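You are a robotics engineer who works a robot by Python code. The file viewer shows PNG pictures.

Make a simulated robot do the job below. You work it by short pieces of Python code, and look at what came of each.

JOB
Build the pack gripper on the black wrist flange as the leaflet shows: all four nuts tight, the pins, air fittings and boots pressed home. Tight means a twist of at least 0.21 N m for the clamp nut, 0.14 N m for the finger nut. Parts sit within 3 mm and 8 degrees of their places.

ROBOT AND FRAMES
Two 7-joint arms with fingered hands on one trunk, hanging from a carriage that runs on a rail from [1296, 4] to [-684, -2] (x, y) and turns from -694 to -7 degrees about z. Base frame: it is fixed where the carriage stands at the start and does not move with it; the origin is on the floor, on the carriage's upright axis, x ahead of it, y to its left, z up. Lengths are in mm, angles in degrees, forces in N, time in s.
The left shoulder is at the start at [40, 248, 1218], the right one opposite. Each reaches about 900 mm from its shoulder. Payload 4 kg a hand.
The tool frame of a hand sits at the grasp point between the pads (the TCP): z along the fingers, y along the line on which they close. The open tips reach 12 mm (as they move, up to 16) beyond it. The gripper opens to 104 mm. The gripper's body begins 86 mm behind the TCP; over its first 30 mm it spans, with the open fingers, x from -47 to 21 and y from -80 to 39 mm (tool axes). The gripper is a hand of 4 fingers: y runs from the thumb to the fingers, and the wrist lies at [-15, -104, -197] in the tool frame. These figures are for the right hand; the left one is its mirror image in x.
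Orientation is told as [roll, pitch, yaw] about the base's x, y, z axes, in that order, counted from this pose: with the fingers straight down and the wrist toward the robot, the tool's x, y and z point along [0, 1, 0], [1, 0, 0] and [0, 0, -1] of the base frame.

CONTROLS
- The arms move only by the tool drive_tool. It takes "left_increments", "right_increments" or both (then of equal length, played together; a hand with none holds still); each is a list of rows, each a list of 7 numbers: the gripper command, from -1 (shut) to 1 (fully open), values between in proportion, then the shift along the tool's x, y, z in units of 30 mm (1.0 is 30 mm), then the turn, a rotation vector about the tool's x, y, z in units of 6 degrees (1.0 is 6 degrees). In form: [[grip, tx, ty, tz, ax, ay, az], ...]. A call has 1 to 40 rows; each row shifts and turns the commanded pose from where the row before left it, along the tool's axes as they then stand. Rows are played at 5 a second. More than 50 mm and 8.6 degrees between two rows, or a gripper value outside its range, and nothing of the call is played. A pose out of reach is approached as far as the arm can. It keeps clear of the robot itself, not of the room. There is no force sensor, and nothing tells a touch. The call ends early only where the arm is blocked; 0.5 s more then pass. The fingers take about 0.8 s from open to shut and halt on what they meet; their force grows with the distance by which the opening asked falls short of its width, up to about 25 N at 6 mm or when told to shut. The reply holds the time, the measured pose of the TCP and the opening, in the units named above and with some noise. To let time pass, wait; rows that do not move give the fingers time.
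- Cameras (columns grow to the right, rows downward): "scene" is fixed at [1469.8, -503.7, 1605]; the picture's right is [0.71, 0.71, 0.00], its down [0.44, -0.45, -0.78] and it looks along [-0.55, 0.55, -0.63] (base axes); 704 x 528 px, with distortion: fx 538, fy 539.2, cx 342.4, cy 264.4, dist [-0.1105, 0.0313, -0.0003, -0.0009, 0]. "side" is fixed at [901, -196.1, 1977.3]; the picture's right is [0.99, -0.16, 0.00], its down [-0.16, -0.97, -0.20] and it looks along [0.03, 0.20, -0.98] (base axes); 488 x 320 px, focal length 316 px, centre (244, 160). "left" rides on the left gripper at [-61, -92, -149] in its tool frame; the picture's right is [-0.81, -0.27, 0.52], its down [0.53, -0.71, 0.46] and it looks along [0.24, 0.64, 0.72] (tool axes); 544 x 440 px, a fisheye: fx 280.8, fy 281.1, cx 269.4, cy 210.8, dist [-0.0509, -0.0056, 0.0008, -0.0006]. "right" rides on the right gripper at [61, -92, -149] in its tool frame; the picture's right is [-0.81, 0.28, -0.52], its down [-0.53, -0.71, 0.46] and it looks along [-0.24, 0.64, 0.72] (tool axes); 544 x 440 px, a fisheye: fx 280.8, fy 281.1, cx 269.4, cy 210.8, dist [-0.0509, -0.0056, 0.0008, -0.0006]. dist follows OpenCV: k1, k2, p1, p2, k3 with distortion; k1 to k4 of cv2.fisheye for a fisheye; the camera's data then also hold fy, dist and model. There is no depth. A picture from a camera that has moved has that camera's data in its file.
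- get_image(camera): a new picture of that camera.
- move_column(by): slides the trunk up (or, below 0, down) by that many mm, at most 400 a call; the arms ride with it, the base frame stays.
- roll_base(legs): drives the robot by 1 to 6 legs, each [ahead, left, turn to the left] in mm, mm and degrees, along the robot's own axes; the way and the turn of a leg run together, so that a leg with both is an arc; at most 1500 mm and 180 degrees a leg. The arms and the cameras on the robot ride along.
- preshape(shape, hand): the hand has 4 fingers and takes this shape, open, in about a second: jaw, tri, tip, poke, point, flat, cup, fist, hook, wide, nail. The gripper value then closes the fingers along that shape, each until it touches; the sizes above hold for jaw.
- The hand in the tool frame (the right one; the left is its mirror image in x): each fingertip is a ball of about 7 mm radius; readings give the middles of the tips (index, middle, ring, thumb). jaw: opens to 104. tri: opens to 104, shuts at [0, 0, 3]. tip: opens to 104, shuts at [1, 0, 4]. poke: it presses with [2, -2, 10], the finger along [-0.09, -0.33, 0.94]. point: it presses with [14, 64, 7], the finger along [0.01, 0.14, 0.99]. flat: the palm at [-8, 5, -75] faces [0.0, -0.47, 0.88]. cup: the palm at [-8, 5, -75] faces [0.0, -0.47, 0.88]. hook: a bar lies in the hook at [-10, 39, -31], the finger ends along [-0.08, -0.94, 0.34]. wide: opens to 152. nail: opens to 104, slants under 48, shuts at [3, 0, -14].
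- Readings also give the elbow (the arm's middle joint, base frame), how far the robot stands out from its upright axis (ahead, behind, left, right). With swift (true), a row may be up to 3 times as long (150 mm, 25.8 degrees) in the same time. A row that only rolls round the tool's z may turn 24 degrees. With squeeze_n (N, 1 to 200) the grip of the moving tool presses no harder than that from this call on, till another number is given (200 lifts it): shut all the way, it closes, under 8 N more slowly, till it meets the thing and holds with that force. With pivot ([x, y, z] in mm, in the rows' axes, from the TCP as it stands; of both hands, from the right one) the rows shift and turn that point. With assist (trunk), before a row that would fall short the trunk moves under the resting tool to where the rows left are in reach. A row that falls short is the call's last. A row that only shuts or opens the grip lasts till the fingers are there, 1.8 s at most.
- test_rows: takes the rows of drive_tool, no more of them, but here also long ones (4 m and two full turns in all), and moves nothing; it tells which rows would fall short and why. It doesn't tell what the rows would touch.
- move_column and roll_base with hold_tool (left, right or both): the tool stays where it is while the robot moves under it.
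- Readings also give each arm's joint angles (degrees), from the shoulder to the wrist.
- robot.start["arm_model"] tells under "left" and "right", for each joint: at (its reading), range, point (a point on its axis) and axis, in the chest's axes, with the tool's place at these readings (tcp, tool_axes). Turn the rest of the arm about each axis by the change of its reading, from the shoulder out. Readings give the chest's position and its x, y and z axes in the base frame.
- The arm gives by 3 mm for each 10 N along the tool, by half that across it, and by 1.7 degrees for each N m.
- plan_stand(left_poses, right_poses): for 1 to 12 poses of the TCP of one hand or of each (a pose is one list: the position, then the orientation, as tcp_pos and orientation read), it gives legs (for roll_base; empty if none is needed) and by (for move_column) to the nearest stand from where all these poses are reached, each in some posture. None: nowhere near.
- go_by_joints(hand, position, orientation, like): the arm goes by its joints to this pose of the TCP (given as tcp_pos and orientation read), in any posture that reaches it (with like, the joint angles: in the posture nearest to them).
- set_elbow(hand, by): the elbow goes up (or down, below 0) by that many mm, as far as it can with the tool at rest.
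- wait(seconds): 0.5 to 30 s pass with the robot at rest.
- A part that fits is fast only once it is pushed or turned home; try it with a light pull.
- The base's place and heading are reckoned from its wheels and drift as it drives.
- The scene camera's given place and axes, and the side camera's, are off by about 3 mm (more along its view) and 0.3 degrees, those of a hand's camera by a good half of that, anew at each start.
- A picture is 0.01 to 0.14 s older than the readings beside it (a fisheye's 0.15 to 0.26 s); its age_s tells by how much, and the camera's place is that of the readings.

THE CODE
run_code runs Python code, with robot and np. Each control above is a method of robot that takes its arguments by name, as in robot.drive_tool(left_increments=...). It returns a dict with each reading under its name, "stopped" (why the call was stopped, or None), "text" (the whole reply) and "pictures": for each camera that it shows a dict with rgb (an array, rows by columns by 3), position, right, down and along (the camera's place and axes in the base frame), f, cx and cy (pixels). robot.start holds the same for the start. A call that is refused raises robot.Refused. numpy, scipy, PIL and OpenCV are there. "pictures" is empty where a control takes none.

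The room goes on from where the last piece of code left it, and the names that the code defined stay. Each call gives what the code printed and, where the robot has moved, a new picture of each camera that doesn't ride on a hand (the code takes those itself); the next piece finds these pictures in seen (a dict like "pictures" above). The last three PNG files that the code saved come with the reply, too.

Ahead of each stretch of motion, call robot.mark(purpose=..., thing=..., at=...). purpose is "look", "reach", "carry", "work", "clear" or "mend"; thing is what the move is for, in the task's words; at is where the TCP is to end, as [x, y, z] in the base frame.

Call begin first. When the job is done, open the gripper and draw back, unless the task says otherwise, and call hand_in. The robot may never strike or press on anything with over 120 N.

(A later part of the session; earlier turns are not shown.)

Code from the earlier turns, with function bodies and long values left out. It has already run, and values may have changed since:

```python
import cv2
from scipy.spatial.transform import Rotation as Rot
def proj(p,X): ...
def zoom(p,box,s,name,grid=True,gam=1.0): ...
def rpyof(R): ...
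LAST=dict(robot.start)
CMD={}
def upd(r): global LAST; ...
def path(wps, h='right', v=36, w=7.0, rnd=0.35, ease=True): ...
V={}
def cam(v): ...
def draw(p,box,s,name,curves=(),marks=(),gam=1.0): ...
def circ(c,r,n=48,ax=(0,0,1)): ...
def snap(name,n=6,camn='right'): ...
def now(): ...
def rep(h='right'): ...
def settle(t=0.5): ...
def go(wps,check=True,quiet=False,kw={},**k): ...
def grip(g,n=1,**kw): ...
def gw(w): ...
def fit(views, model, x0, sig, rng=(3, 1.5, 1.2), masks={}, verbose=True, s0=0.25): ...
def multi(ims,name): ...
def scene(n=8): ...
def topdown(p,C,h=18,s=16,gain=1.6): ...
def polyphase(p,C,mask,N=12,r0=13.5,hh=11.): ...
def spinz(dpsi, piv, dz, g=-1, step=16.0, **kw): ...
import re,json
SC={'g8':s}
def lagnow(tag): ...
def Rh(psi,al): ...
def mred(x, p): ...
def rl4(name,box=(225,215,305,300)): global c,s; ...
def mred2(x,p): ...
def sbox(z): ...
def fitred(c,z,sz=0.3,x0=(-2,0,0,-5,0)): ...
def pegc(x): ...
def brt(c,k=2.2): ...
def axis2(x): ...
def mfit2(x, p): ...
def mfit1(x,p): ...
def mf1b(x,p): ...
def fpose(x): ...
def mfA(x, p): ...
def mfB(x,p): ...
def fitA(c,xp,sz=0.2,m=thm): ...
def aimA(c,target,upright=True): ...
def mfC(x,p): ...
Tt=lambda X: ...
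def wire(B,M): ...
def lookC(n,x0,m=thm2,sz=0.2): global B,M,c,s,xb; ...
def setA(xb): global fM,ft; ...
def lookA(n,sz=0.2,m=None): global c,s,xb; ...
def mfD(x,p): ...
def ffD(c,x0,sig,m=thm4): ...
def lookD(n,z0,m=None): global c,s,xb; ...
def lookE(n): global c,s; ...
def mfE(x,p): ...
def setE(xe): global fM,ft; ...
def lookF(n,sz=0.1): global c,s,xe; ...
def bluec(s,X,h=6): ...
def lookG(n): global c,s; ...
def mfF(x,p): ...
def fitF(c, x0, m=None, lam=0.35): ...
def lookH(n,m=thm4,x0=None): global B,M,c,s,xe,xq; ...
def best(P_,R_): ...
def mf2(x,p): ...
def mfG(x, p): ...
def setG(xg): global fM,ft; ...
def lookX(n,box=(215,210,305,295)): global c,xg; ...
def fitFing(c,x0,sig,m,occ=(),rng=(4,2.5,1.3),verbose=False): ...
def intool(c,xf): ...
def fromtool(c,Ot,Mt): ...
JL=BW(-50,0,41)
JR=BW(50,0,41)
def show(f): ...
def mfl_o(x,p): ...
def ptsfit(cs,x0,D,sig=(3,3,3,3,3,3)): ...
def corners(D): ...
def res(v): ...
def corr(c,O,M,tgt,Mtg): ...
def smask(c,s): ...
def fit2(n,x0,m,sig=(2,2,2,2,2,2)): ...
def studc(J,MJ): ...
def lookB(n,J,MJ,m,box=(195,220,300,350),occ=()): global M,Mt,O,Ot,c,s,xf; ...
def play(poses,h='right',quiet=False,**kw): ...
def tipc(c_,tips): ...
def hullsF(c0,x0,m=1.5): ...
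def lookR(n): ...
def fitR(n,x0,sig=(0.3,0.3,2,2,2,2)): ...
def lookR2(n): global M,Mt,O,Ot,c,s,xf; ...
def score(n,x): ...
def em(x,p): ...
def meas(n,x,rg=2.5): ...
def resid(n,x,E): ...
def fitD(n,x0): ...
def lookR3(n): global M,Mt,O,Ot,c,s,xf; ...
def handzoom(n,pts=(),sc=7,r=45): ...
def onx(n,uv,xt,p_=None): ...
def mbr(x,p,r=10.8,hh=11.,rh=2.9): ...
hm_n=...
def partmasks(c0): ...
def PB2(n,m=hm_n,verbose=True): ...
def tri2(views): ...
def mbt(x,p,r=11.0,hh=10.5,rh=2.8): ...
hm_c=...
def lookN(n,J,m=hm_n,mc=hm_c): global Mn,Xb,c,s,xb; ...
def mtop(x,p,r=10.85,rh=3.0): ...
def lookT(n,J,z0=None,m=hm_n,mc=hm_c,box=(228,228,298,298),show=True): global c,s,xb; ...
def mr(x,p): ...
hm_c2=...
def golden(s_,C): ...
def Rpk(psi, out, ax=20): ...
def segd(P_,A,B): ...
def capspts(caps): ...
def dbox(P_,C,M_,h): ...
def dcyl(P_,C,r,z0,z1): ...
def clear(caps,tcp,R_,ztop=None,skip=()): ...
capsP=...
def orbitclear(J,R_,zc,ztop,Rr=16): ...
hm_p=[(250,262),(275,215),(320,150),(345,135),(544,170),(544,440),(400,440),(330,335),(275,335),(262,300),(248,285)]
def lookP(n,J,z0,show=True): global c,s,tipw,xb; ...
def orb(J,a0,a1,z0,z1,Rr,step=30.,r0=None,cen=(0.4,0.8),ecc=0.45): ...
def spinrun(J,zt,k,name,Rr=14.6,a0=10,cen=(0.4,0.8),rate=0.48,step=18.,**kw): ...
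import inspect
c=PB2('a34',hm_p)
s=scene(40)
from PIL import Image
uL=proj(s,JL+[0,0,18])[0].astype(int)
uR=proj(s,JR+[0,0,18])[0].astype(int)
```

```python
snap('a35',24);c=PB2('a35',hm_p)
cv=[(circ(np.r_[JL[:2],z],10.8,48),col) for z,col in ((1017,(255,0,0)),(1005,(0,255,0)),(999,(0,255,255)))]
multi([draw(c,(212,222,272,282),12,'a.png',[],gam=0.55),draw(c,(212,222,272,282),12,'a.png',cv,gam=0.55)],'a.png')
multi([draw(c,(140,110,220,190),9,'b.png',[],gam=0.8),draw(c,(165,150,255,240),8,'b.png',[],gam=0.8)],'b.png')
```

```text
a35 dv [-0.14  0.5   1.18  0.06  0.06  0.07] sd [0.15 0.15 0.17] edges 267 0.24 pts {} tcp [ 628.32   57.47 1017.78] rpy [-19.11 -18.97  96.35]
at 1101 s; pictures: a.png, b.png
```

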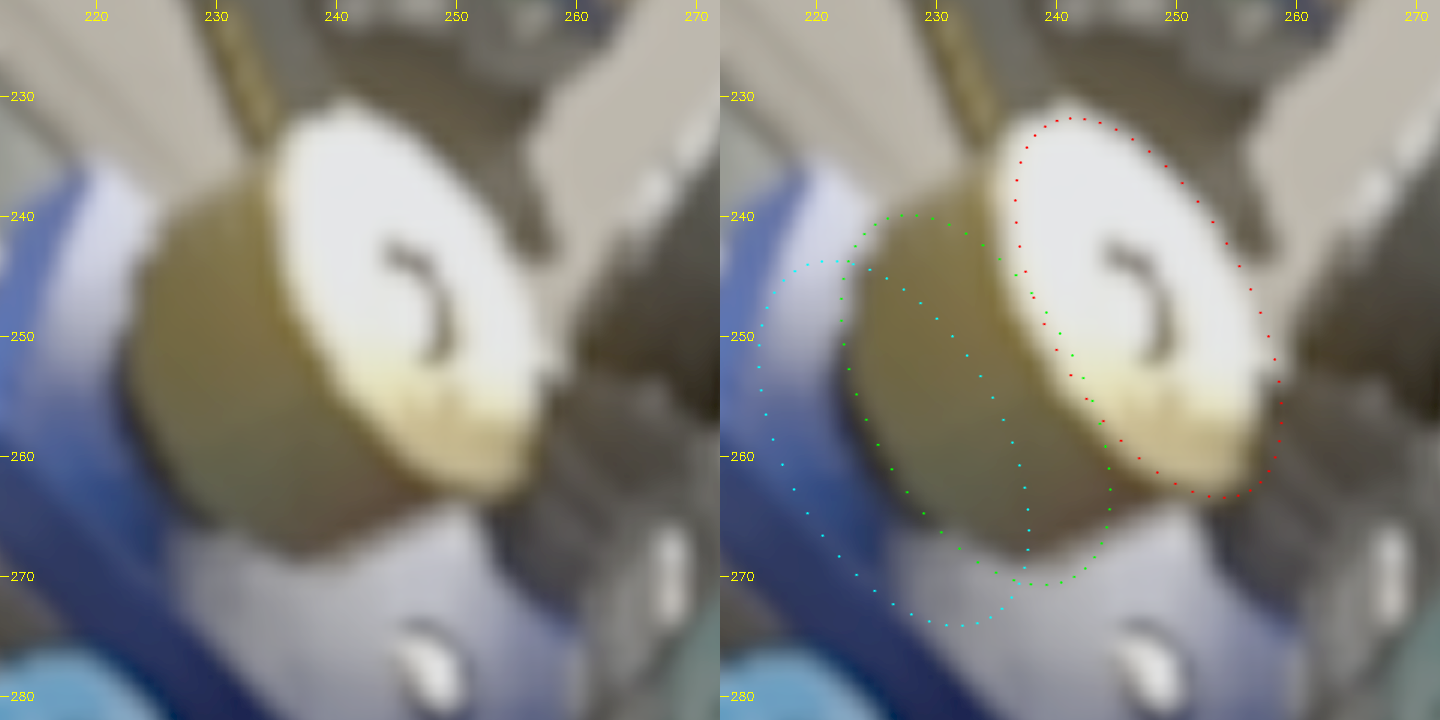

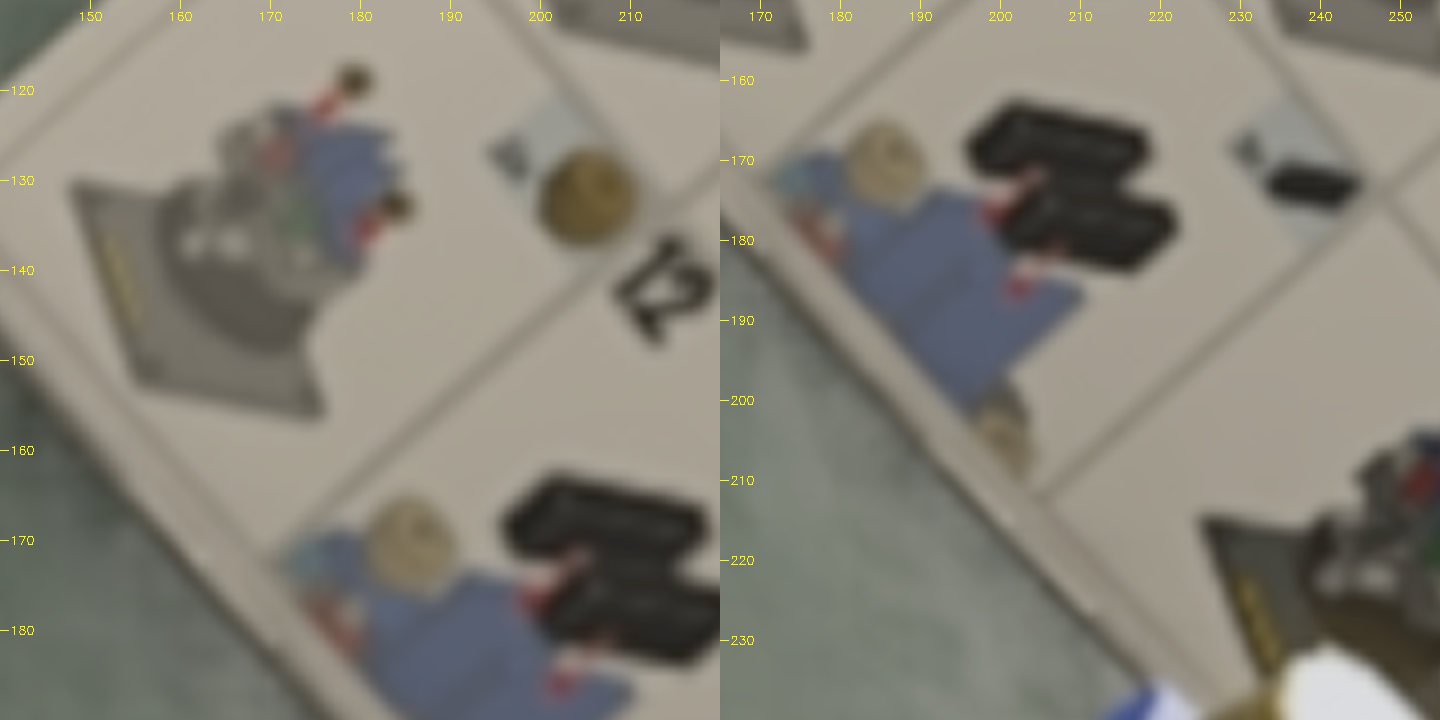

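```python
import linecache
ks=sorted([k for k in linecache.cache if k.startswith('code')],key=lambda s:int(re.sub(r'\D','',s) or 0))
print(ks[-3:],len(ks))
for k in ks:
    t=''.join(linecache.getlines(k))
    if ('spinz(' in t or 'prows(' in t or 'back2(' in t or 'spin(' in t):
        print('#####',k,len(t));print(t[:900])
cv=[(circ(np.r_[JL[:2],z],r,48),col) for z,r,col in ((999.2,6,(255,0,0)),(999.2,8,(0,255,0)),(1005,10.8,(0,255,255)))]
multi([draw(c,(212,232,252,277),16,'a.png',[],gam=0.45),draw(c,(212,232,252,277),16,'a.png',cv,gam=0.45)],'a.png')
```

```text
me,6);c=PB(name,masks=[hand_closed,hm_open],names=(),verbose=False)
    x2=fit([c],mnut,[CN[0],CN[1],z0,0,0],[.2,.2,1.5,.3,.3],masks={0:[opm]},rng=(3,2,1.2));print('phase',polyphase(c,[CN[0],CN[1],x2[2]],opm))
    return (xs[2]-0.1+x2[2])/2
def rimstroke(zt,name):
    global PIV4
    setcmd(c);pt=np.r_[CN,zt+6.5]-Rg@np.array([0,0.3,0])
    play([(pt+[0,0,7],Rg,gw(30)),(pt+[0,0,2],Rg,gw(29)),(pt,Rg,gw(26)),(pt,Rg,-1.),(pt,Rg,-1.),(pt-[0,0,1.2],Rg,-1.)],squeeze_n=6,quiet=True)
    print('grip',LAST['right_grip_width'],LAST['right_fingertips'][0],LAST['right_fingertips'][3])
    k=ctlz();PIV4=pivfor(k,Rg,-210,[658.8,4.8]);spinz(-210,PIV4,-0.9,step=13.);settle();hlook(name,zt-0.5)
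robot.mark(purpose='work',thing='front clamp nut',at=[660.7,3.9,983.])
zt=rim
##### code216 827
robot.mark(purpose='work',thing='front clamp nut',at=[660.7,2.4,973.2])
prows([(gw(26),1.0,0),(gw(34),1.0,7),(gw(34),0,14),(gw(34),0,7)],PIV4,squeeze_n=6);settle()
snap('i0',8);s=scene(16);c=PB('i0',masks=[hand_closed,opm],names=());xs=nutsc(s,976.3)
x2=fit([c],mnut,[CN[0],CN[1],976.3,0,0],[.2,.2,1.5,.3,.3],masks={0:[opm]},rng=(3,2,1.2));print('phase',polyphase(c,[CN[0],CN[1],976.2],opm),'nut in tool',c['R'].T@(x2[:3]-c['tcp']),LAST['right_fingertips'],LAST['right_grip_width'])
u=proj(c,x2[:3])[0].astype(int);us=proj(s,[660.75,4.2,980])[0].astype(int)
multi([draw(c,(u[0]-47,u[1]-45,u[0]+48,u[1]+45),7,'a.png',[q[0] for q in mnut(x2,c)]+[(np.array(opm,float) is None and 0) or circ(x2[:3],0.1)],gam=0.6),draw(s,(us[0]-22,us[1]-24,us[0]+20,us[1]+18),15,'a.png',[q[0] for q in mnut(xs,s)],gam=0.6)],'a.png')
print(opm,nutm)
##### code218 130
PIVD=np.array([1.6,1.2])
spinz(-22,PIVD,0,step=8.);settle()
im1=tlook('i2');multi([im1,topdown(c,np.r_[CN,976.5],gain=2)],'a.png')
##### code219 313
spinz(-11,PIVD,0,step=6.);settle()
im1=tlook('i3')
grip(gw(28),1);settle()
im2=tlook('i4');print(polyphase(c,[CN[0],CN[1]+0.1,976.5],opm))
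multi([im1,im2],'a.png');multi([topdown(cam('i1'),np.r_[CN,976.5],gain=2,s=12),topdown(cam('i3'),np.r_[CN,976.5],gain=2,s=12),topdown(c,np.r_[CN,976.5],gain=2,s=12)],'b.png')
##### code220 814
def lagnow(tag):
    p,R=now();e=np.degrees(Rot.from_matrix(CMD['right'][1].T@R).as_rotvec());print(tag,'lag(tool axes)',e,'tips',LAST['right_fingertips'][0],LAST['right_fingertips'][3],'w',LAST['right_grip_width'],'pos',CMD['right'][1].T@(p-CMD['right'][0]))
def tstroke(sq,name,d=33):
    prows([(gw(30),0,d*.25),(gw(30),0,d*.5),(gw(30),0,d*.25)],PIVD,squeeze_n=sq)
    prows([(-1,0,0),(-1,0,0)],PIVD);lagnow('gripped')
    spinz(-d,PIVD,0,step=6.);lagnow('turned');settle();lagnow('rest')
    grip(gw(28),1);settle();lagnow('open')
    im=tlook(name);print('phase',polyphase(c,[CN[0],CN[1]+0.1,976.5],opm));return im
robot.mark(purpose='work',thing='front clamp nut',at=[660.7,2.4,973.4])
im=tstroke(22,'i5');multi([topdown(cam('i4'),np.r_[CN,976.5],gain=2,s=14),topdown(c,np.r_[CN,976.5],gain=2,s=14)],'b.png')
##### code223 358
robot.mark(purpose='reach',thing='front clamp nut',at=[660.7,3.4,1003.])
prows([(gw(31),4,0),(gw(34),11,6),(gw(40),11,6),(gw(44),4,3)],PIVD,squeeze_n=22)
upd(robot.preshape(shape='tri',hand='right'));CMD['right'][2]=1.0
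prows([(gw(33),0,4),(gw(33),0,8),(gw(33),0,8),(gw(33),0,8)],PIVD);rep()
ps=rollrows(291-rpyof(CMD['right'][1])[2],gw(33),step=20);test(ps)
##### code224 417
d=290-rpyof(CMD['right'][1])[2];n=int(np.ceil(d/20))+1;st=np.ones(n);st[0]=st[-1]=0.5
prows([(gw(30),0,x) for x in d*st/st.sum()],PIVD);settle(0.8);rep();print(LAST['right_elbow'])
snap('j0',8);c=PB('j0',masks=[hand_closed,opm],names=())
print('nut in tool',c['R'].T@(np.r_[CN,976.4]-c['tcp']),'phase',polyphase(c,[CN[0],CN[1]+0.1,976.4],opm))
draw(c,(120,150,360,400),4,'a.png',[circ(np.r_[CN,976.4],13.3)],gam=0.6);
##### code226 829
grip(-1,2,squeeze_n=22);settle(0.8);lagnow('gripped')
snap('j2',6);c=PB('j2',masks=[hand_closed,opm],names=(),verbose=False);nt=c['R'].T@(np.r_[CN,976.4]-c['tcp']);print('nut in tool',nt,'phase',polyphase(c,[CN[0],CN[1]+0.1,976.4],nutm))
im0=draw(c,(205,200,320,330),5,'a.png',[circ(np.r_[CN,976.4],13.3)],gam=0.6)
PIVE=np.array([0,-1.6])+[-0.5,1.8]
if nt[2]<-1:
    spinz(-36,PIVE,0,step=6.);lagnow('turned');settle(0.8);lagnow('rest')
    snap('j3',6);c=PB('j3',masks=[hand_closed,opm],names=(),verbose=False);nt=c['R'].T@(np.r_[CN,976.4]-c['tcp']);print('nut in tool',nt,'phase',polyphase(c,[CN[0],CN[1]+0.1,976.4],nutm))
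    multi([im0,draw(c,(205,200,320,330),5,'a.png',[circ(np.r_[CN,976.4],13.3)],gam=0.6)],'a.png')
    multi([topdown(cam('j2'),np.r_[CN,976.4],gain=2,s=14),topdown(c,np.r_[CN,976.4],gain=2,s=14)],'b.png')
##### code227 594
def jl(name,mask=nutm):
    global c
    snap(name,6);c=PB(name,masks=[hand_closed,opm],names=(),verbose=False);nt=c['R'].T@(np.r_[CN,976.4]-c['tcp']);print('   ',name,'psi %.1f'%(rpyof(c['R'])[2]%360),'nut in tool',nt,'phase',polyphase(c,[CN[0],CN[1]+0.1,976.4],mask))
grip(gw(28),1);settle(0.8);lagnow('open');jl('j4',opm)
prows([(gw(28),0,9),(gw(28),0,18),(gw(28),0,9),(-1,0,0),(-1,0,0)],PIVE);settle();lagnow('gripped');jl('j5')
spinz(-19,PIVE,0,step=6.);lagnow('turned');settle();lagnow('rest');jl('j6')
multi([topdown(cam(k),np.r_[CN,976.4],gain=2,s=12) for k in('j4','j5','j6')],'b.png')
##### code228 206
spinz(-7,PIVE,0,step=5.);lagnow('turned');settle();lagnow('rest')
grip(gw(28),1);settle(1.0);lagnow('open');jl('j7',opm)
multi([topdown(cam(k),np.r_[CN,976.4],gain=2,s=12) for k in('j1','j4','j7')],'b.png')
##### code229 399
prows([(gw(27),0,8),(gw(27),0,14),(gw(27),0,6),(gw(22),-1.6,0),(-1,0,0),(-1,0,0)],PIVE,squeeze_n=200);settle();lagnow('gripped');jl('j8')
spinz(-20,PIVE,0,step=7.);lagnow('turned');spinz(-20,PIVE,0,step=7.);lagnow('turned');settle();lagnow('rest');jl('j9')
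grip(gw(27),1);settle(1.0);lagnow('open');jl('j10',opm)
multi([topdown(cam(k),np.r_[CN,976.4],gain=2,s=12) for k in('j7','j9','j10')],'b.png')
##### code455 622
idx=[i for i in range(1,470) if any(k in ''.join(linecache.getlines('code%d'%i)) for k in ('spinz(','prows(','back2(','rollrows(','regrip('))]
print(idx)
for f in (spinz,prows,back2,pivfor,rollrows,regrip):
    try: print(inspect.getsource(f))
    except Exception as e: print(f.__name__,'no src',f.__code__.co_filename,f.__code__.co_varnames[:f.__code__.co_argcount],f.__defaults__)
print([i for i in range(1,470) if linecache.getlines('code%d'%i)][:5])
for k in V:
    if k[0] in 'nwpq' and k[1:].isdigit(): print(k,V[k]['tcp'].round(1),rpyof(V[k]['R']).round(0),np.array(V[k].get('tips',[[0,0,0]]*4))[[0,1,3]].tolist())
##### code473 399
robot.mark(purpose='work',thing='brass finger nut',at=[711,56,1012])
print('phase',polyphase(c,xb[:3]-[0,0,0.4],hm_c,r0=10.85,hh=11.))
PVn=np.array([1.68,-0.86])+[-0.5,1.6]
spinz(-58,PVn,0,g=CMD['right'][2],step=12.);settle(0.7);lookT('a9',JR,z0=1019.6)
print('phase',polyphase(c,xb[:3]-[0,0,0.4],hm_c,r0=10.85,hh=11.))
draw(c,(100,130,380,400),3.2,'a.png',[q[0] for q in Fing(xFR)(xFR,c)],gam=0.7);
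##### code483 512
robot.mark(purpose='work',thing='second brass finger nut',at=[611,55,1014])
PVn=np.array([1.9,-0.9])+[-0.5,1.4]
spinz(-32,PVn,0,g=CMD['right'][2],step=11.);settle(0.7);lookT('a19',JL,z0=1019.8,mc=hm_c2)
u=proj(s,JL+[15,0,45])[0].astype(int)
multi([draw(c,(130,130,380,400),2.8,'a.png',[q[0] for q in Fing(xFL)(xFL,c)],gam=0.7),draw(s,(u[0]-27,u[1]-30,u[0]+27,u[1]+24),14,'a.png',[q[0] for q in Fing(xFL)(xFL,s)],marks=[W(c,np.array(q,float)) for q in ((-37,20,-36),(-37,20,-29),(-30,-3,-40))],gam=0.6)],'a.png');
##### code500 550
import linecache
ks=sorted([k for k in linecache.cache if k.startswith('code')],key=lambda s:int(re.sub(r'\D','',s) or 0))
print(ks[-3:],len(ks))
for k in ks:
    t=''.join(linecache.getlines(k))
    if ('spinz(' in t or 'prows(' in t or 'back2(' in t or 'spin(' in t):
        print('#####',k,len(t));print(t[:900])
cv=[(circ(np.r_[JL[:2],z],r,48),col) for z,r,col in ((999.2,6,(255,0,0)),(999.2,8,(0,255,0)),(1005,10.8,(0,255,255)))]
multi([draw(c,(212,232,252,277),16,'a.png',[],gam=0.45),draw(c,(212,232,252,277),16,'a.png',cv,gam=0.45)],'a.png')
at 1101 s; pictures: a.png
```

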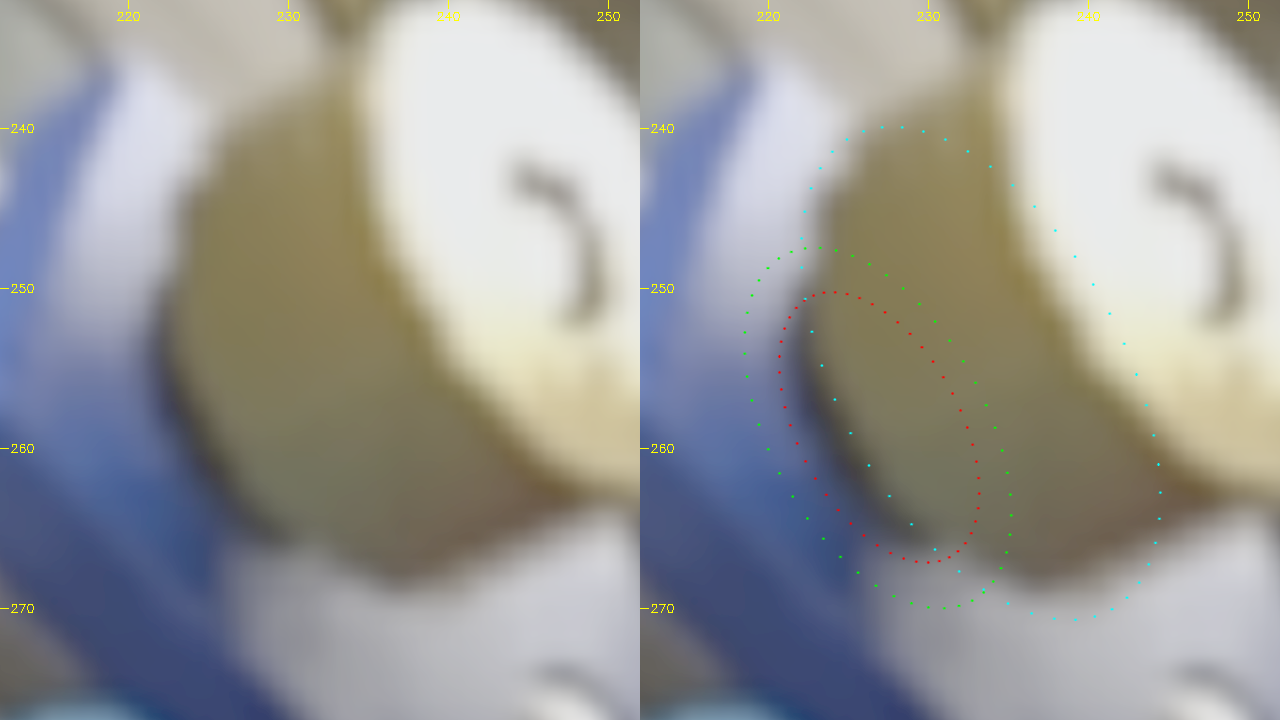

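```python
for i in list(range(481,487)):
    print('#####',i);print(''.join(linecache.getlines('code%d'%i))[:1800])
for n in ('a8','a9','a18','a19'):
    cc=V[n];print(n,cc['cmd'][0],rpyof(cc['cmd'][1]),cc['tcp'],cc['tips'])
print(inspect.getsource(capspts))
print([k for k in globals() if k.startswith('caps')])
```

```text
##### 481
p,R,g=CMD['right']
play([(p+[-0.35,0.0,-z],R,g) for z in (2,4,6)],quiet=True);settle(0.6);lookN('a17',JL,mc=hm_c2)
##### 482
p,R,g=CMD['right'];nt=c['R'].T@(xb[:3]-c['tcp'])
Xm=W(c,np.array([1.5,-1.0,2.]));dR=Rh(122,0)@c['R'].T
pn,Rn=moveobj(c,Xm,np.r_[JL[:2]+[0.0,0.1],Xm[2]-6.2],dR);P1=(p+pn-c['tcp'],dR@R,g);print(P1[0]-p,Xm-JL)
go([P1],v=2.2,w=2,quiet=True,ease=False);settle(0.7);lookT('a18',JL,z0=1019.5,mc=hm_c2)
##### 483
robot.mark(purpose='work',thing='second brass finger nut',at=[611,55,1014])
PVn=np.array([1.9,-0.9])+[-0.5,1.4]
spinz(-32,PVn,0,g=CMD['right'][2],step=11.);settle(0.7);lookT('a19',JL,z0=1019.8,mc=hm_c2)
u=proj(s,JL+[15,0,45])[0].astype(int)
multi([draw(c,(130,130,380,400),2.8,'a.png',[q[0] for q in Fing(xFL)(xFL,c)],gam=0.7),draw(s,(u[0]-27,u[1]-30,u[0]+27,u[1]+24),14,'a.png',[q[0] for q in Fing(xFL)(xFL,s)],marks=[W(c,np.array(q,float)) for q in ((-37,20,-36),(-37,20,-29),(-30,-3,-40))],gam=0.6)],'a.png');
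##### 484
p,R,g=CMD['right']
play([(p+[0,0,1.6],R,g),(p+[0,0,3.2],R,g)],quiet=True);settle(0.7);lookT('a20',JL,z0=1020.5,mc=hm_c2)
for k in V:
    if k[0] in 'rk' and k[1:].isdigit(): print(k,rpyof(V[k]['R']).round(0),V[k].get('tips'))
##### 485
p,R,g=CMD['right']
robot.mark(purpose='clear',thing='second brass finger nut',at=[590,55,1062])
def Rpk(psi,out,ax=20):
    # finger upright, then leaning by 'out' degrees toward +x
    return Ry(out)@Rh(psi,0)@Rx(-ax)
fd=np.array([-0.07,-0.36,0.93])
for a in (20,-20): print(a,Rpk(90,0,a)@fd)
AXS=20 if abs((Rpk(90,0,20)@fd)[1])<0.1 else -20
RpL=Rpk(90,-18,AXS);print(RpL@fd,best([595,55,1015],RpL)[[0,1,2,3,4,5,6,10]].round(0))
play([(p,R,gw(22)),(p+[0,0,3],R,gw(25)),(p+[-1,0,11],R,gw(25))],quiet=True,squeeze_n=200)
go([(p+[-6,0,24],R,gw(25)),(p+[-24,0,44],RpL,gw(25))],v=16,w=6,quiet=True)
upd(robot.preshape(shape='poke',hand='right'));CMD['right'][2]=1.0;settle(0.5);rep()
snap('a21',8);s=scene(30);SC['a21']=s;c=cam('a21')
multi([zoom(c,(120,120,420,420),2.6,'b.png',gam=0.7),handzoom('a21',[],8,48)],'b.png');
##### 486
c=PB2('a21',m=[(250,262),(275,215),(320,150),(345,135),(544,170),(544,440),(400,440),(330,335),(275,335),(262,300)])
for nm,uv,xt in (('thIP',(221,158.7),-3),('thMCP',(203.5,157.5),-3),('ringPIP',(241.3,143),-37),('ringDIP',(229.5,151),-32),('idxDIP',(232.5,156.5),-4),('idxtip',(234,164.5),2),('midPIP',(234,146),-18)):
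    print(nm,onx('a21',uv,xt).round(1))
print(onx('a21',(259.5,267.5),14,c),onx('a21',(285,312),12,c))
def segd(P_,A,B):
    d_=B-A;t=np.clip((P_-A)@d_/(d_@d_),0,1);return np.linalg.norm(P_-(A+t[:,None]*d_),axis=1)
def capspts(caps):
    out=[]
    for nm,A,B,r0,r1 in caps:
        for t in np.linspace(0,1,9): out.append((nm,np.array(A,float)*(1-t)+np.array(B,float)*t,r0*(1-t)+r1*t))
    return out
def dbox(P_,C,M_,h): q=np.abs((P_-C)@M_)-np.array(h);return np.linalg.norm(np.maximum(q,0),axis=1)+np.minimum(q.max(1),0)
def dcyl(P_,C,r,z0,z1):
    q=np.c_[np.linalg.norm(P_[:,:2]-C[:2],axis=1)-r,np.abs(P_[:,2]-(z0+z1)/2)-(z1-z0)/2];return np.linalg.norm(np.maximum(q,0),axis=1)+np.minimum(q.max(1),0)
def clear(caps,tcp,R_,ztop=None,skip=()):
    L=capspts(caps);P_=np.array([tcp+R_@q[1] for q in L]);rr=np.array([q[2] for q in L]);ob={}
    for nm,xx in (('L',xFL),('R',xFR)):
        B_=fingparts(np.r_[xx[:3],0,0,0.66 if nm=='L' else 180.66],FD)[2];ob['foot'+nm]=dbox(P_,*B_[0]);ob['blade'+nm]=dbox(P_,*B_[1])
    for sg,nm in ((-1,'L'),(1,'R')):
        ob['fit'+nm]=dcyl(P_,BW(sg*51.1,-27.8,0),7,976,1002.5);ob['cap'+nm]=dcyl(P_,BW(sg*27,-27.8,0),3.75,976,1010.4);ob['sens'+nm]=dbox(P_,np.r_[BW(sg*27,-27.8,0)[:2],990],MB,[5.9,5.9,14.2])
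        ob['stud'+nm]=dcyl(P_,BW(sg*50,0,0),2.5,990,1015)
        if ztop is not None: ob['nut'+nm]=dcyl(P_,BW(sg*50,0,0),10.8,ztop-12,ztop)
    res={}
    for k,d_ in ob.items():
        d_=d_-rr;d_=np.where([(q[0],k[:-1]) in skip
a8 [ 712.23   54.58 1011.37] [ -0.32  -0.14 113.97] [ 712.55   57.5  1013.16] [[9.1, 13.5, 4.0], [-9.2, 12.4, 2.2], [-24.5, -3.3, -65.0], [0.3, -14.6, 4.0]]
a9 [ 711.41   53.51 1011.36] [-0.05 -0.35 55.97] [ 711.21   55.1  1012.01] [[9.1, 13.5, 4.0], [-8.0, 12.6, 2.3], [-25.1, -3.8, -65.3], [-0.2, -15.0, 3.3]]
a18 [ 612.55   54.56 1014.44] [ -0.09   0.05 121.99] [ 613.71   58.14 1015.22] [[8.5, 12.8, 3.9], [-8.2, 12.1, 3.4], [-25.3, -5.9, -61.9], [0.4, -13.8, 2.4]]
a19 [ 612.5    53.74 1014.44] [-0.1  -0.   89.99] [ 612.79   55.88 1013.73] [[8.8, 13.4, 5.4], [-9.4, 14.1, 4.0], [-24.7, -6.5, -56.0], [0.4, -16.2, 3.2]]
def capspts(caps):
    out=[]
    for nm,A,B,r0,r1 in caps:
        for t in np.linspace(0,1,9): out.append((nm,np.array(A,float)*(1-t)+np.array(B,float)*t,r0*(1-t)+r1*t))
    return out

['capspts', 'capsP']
at 1101 s; pictures: none, as the robot has not moved
```

```python
p,R,g=CMD['right']
R122=Rh(122,0)
wp=[(p+[2.2,0.4,2],R,g),(p+[2.2,0.4,12],R,g),(p+[-6,0,28],R,g),(np.array([606,54.5,1060.]),R122,g)]
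ps=path(wp,v=12,w=7)
off=c['tcp']-p
print(min((min(v[0] for k,v in clear(capsP,q[0]+off,q[1],1016.8).items() if k!='nutL'),i) for i,q in enumerate(ps)),[clear(capsP,q[0]+off,q[1],1016.8)['nutL'] for q in ps])
robot.mark(purpose='reach',thing='brass finger nut (left)',at=[612.5,55,1030])
go(wp,v=12,w=7,quiet=True,kw=dict(squeeze_n=200))
upd(robot.preshape(shape='tri',hand='right'));CMD['right'][2]=1.0
go([(np.array([609,54.5,1056.]),R122,gw(60)),(np.array([611.5,54.5,1046.]),R122,gw(30)),(np.array([611.5,54.5,1031.]),R122,gw(28))],v=7,w=7,quiet=True,kw=dict(squeeze_n=200))
settle(0.8);rep()
snap('a36',8);s=scene(30);SC['a36']=s;c=PB2('a36',hm_n)
print('nut in tool',c['R'].T@(np.r_[JL[:2],1016.5]-c['tcp']),LAST['right_fingertips'],LAST['right_grip_width'])
cv=[(circ(np.r_[JL[:2],z],r,48),col) for z,r,col in ((999.2,5.7,(255,0,0)),(1016.5,10.8,(0,255,0)),(1004.7,10.8,(0,255,255)))]
uL=proj(s,JL+[0,0,30])[0].astype(int)
multi([draw(c,(170,190,330,370),4.2,'a.png',cv,gam=0.6),draw(s,(uL[0]-26,uL[1]-28,uL[0]+26,uL[1]+26),14,'a.png',cv,gam=0.7)],'a.png')
```

```text
(8.6, 0) [(1.2, 'idx'), (7.6, 'idx'), (15.7, 'idx'), (20.3, 'idx'), (22.8, 'idx'), (25.4, 'idx'), (28.0, 'idx'), (30.6, 'idx'), (33.3, 'idx'), (34.3, 'idx')]
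t 1106.6 tcp [ 612.91   57.83 1031.69] rpy [ -0.18  -0.   121.71] err [1.41 3.33 0.69] [ 0.09 -0.15 -0.29] w 28.9 q [-4.7, 27.2, -95.5, 119.9, -14.7, -56.9, 12.0] Lelb [711.0, 365.8, 1287.1] chest z 1540.7
  tips [[7.4, 20.5, 4.4], [-8.9, 20.5, 4.2], [-25.2, -6.7, -56.3], [0.0, -21.4, 2.5]]
a36 dv [-0.78 -0.24 -0.5   0.01  0.11 -0.01] sd [0.17 0.15 0.29] edges 247 0.16 pts {} tcp [ 612.12   57.58 1031.19] rpy [ -0.09  -0.07 121.7 ]
nut in tool [ 2.49 -1.63 14.69] [[7.4, 20.5, 4.4], [-8.9, 20.5, 4.2], [-25.2, -6.7, -56.3], [0.0, -21.4, 2.5]] 28.9
at 1107 s; pictures: scene, side, a.png
```

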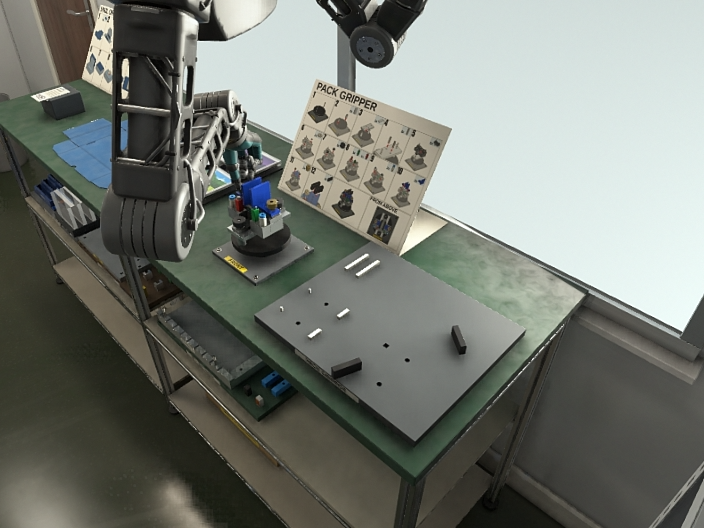

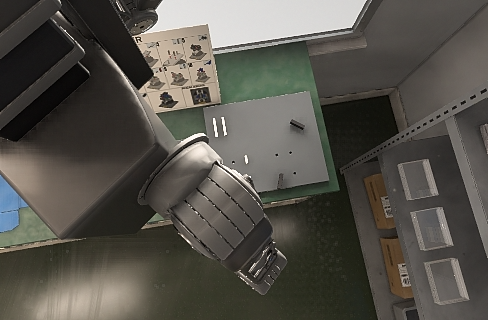

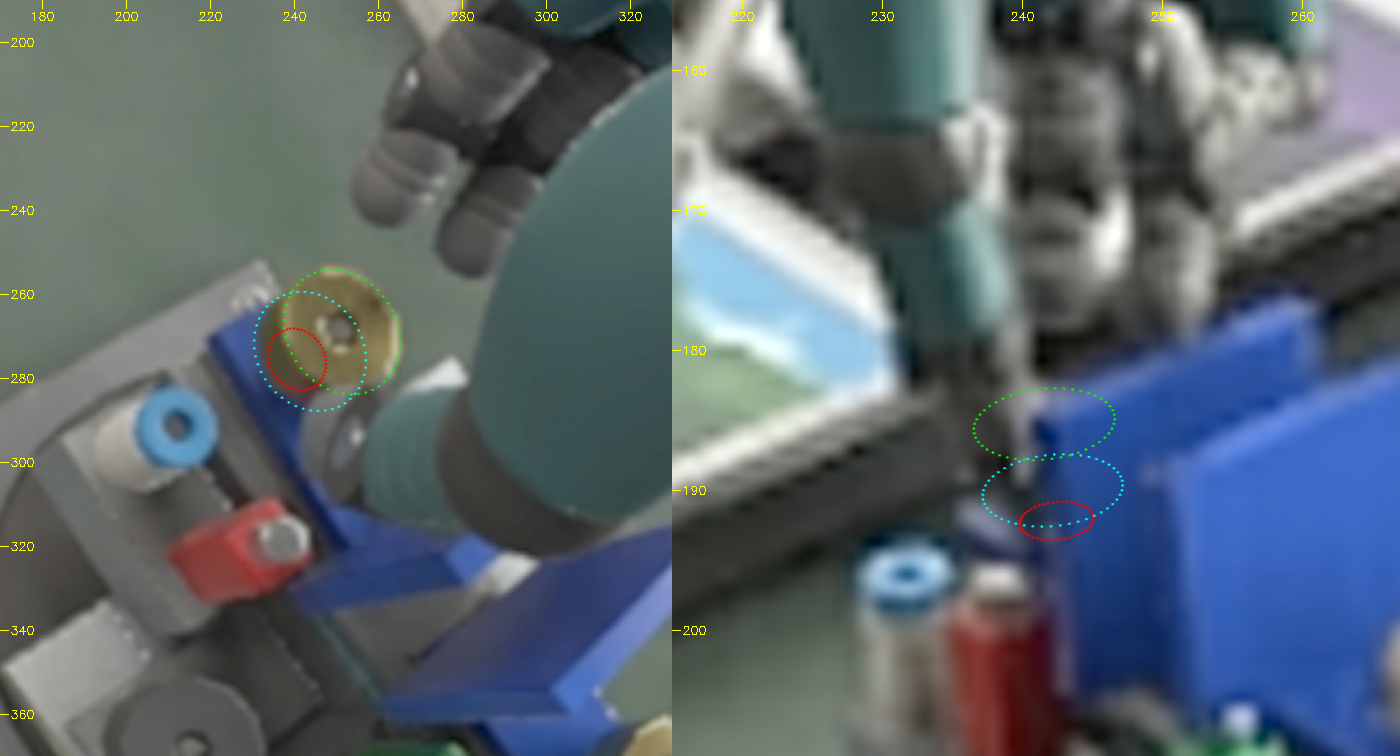

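```python
p,R,g=CMD['right']
d=c['R']@np.array([2.49-1.6,-1.63+0.9,0]);d[2]=0
pt=p+d+[0,0,-16.7]
robot.mark(purpose='reach',thing='brass finger nut (left)',at=[612,56,1014.5])
play([(p+d*0.7+[0,0,-4],R,gw(28)),(p+d+[0,0,-10],R,gw(28)),(p+d+[0,0,-14.5],R,gw(28)),(pt,R,gw(28))],quiet=True,squeeze_n=200);settle(0.6);lagnow('open')
def lagm(tag,n=8):
    E=[];Pp=[]
    for i in range(n):
        p_,R_=now();E.append(np.degrees(Rot.from_matrix(CMD['right'][1].T@R_).as_rotvec()));Pp.append(CMD['right'][1].T@(p_-CMD['right'][0]))
    print(tag,'lag',np.mean(E,0).round(2),'sd',np.std(E,0).round(2),'pos',np.mean(Pp,0).round(2),'tips',np.array(LAST['right_fingertips'])[[0,1,3]].tolist(),'w',LAST['right_grip_width'])
lagm('open')
snap('a37',8);c=PB2('a37',hm_n);print('nut in tool',c['R'].T@(np.r_[JL[:2],1016.5]-c['tcp']),'phase',polyphase(c,np.r_[JL[:2],1016.2],hm_c2,r0=10.85,hh=11.))
im0=draw(c,(215,215,305,315),7,'a.png',cv,gam=0.6)
grip(-1,2,squeeze_n=22);settle(0.6);lagm('gripped')
snap('a38',8);c=PB2('a38',hm_n);print('nut in tool',c['R'].T@(np.r_[JL[:2],1016.5]-c['tcp']))
multi([im0,draw(c,(215,215,305,315),7,'a.png',cv,gam=0.6)],'a.png')
```

```text
open lag(tool axes) [ 0.06 -0.17  0.19] tips [7.4, 20.5, 4.4] [0.0, -21.4, 2.5] w 29.1 pos [-2.05  3.18 -1.49]
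open lag [ 0.06 -0.17  0.19] sd [0. 0. 0.] pos [-2.05  3.18 -1.49] tips [[7.4, 20.5, 4.4], [-8.9, 20.5, 4.2], [0.0, -21.4, 2.5]] w 29.1
a37 dv [ 0.44 -1.09 -1.2   0.04  0.15 -0.04] sd [0.14 0.14 0.27] edges 252 0.18 pts {} tcp [ 611.62   56.11 1014.59] rpy [ -0.07  -0.06 121.77]
nut in tool [ 1.26 -0.62 -1.91] phase (np.float64(12.5), np.float64(0.027))
gripped lag [-0.   -0.28  0.25] sd [0. 0. 0.] pos [-4.16  1.13 -0.1 ] tips [[9.0, 14.9, 4.0], [-8.9, 9.5, 3.5], [0.1, -12.5, 1.8]] w 12.7
a38 dv [-0.58  0.   -0.36  0.02  0.13 -0.03] sd [0.13 0.13 0.26] edges 256 0.16 pts {} tcp [ 613.47   56.58 1014.04] rpy [ -0.18  -0.08 121.72]
nut in tool [ 3.08 -0.04 -2.47]
at 1110 s; pictures: scene, side, a.png
```

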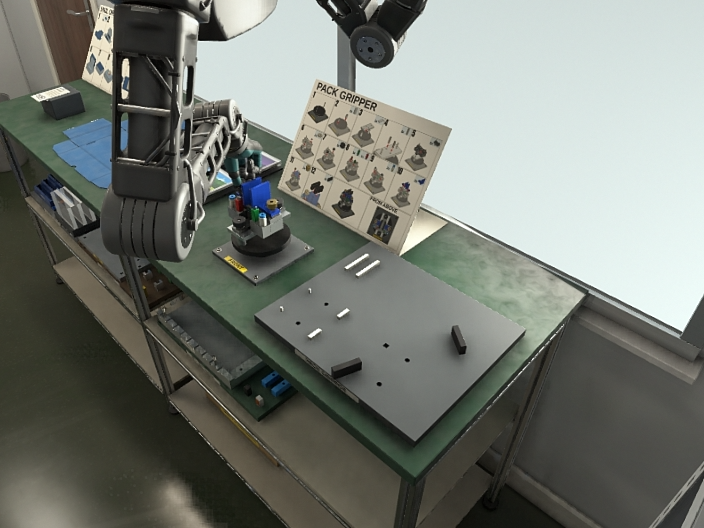

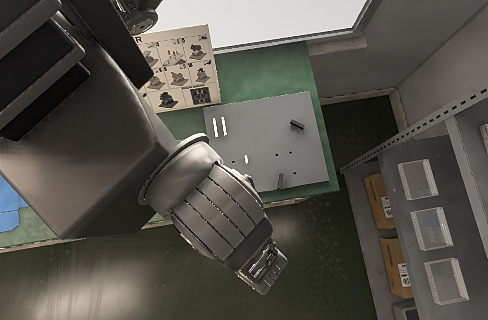

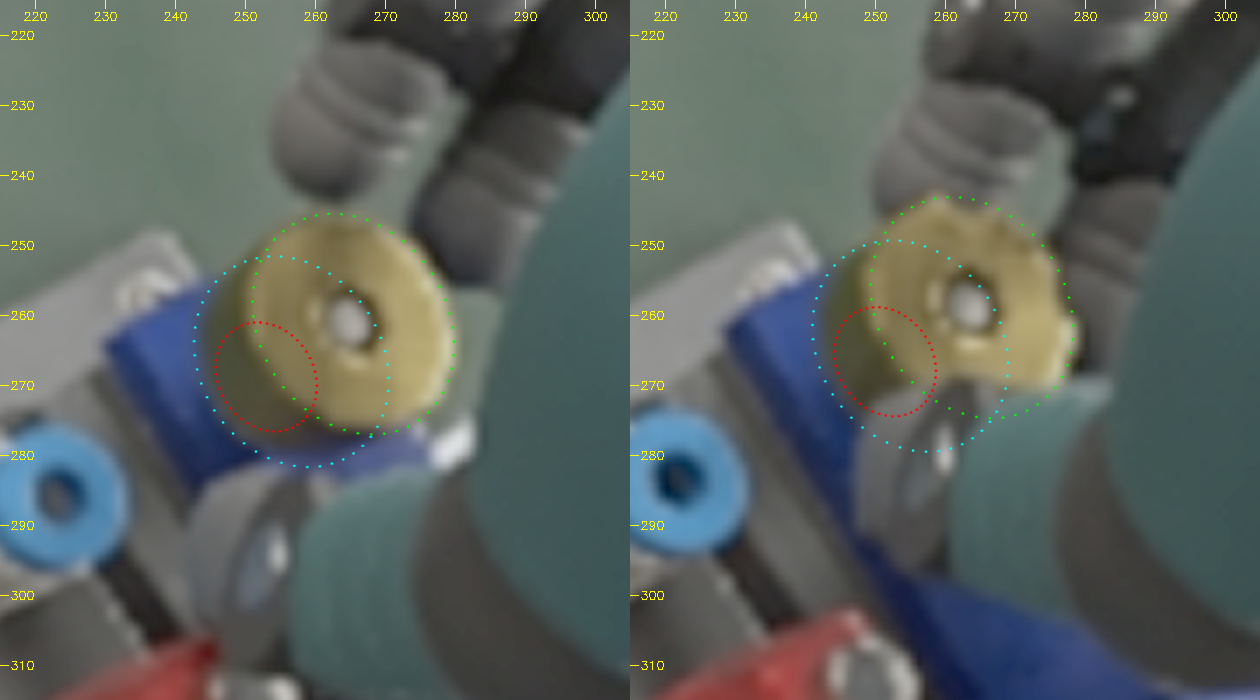

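```python
robot.mark(purpose='work',thing='brass finger nut (left)',at=[612,56,1014])
PVn=np.array([1.2,0.7])
spinz(-31,PVn,0,g=-1,step=8.);lagm('turned',1);settle(0.7);lagm('rest',1)
snap('a39',8);c=PB2('a39',hm_n);print('nut in tool',c['R'].T@(np.r_[JL[:2],1016.5]-c['tcp']),'phase',polyphase(c,np.r_[JL[:2],1016.2],hm_c2,r0=10.85,hh=11.))
multi([draw(cam('a38'),(215,215,305,315),7,'a.png',[],gam=0.6),draw(c,(215,215,305,315),7,'a.png',[],gam=0.6)],'a.png')
multi([topdown(cam(k),np.r_[JL[:2],1016.5],gain=1.2,s=12) for k in('a37','a38','a39')],'b.png')
```

```text
turned lag [ 0.33 -0.18 -0.23] sd [0. 0. 0.] pos [-3.49  2.39  0.54] tips [[10.2, 15.3, 4.6], [-8.9, 9.5, 3.5], [0.1, -12.5, 1.8]] w 12.8
rest lag [ 0.3  -0.33 -0.17] sd [0. 0. 0.] pos [-3.66  1.91 -0.47] tips [[8.2, 14.7, 4.6], [-8.9, 9.5, 3.5], [1.4, -12.2, 2.2]] w 12.8
a39 dv [-1.    0.33 -1.3   0.05  0.08 -0.03] sd [0.16 0.12 0.24] edges 261 0.23 pts {} tcp [ 613.58   55.   1013.48] rpy [-0.25  0.25 91.14]
nut in tool [ 2.69 -0.05 -3.04] phase (np.float64(18.9), np.float64(0.029))
at 1112 s; pictures: scene, side, a.png, b.png
```

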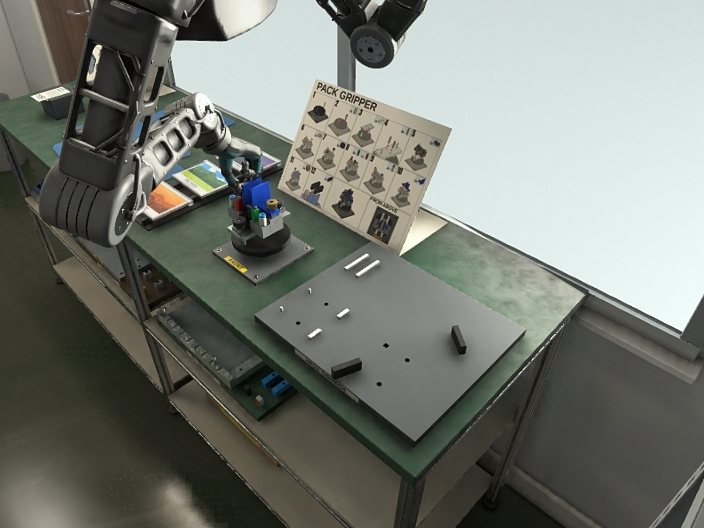

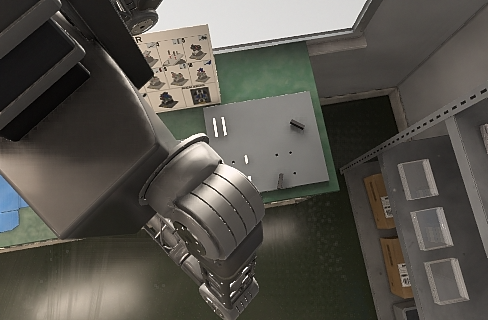

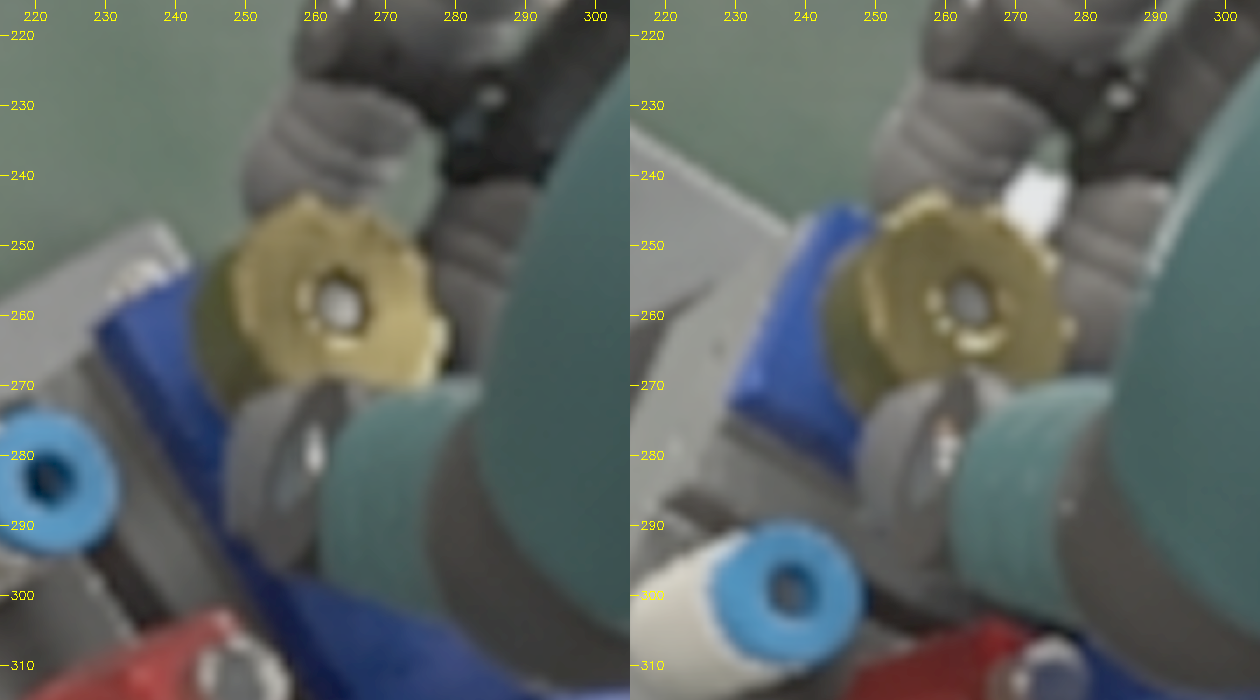

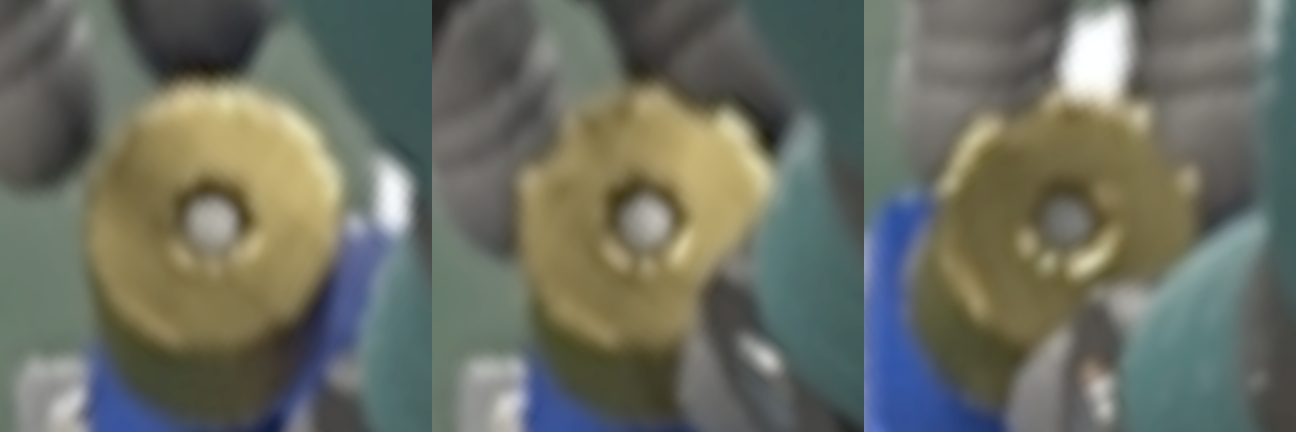

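```python
grip(gw(27),1);settle(0.6);lagm('open',1)
snap('a40',8);c=PB2('a40',hm_n,verbose=False)
def ntop(n,J,mc):
    c=PB2(n,hm_n,verbose=False)
    x=fit([c],mtop,np.r_[J[:2],1016.5,0,0],[0.1,0.1,3,0.3,0.3],rng=(3,2,1.3),masks={0:[mc]},verbose=False)
    print(n,'psi %.1f'%(rpyof(c['R'])[2]%360),'top',(x[:3]-np.r_[J[:2],0]).round(2),'in tool',(c['R'].T@(x[:3]-c['tcp'])).round(2),'phase',polyphase(c,np.r_[J[:2],x[2]-0.4],mc,r0=10.85,hh=11.));return x
print(hm_c,hm_c2)
hm_o2=[(240,283),(262,278),(283,270),(290,235),(330,170),(544,170),(544,440),(240,440)]
ntop('a37',JL,hm_o2);ntop('a40',JL,hm_o2)
multi([topdown(cam(k),np.r_[JL[:2],1016.5],gain=1.2,s=18) for k in('a37','a40')],'b.png')
```

```text
open lag [ 0.16  0.   -0.11] sd [0. 0. 0.] pos [-1.42  3.13 -1.04] tips [[8.9, 20.8, 4.6], [-8.5, 21.2, 4.2], [-0.6, -21.7, 2.4]] w 29.4
[(256, 272), (262, 273), (268, 276), (282, 270), (286, 250), (330, 145), (544, 170), (544, 440), (440, 440), (300, 318), (270, 308), (243, 297), (243, 275)] [(256, 274), (262, 275), (268, 278), (282, 272), (286, 250), (330, 145), (544, 170), (544, 440), (440, 440), (300, 318), (270, 308), (243, 297), (243, 277)]
a37 psi 121.8 top [  -0.08    0.01 1017.07] in tool [ 1.34 -0.57 -2.47] phase (np.float64(10.3), np.float64(0.037))
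a40 psi 91.1 top [   0.      0.01 1014.9 ] in tool [ 1.06 -0.77 -0.28] phase (np.float64(12.5), np.float64(0.026))
at 1114 s; pictures: scene, side, b.png
```

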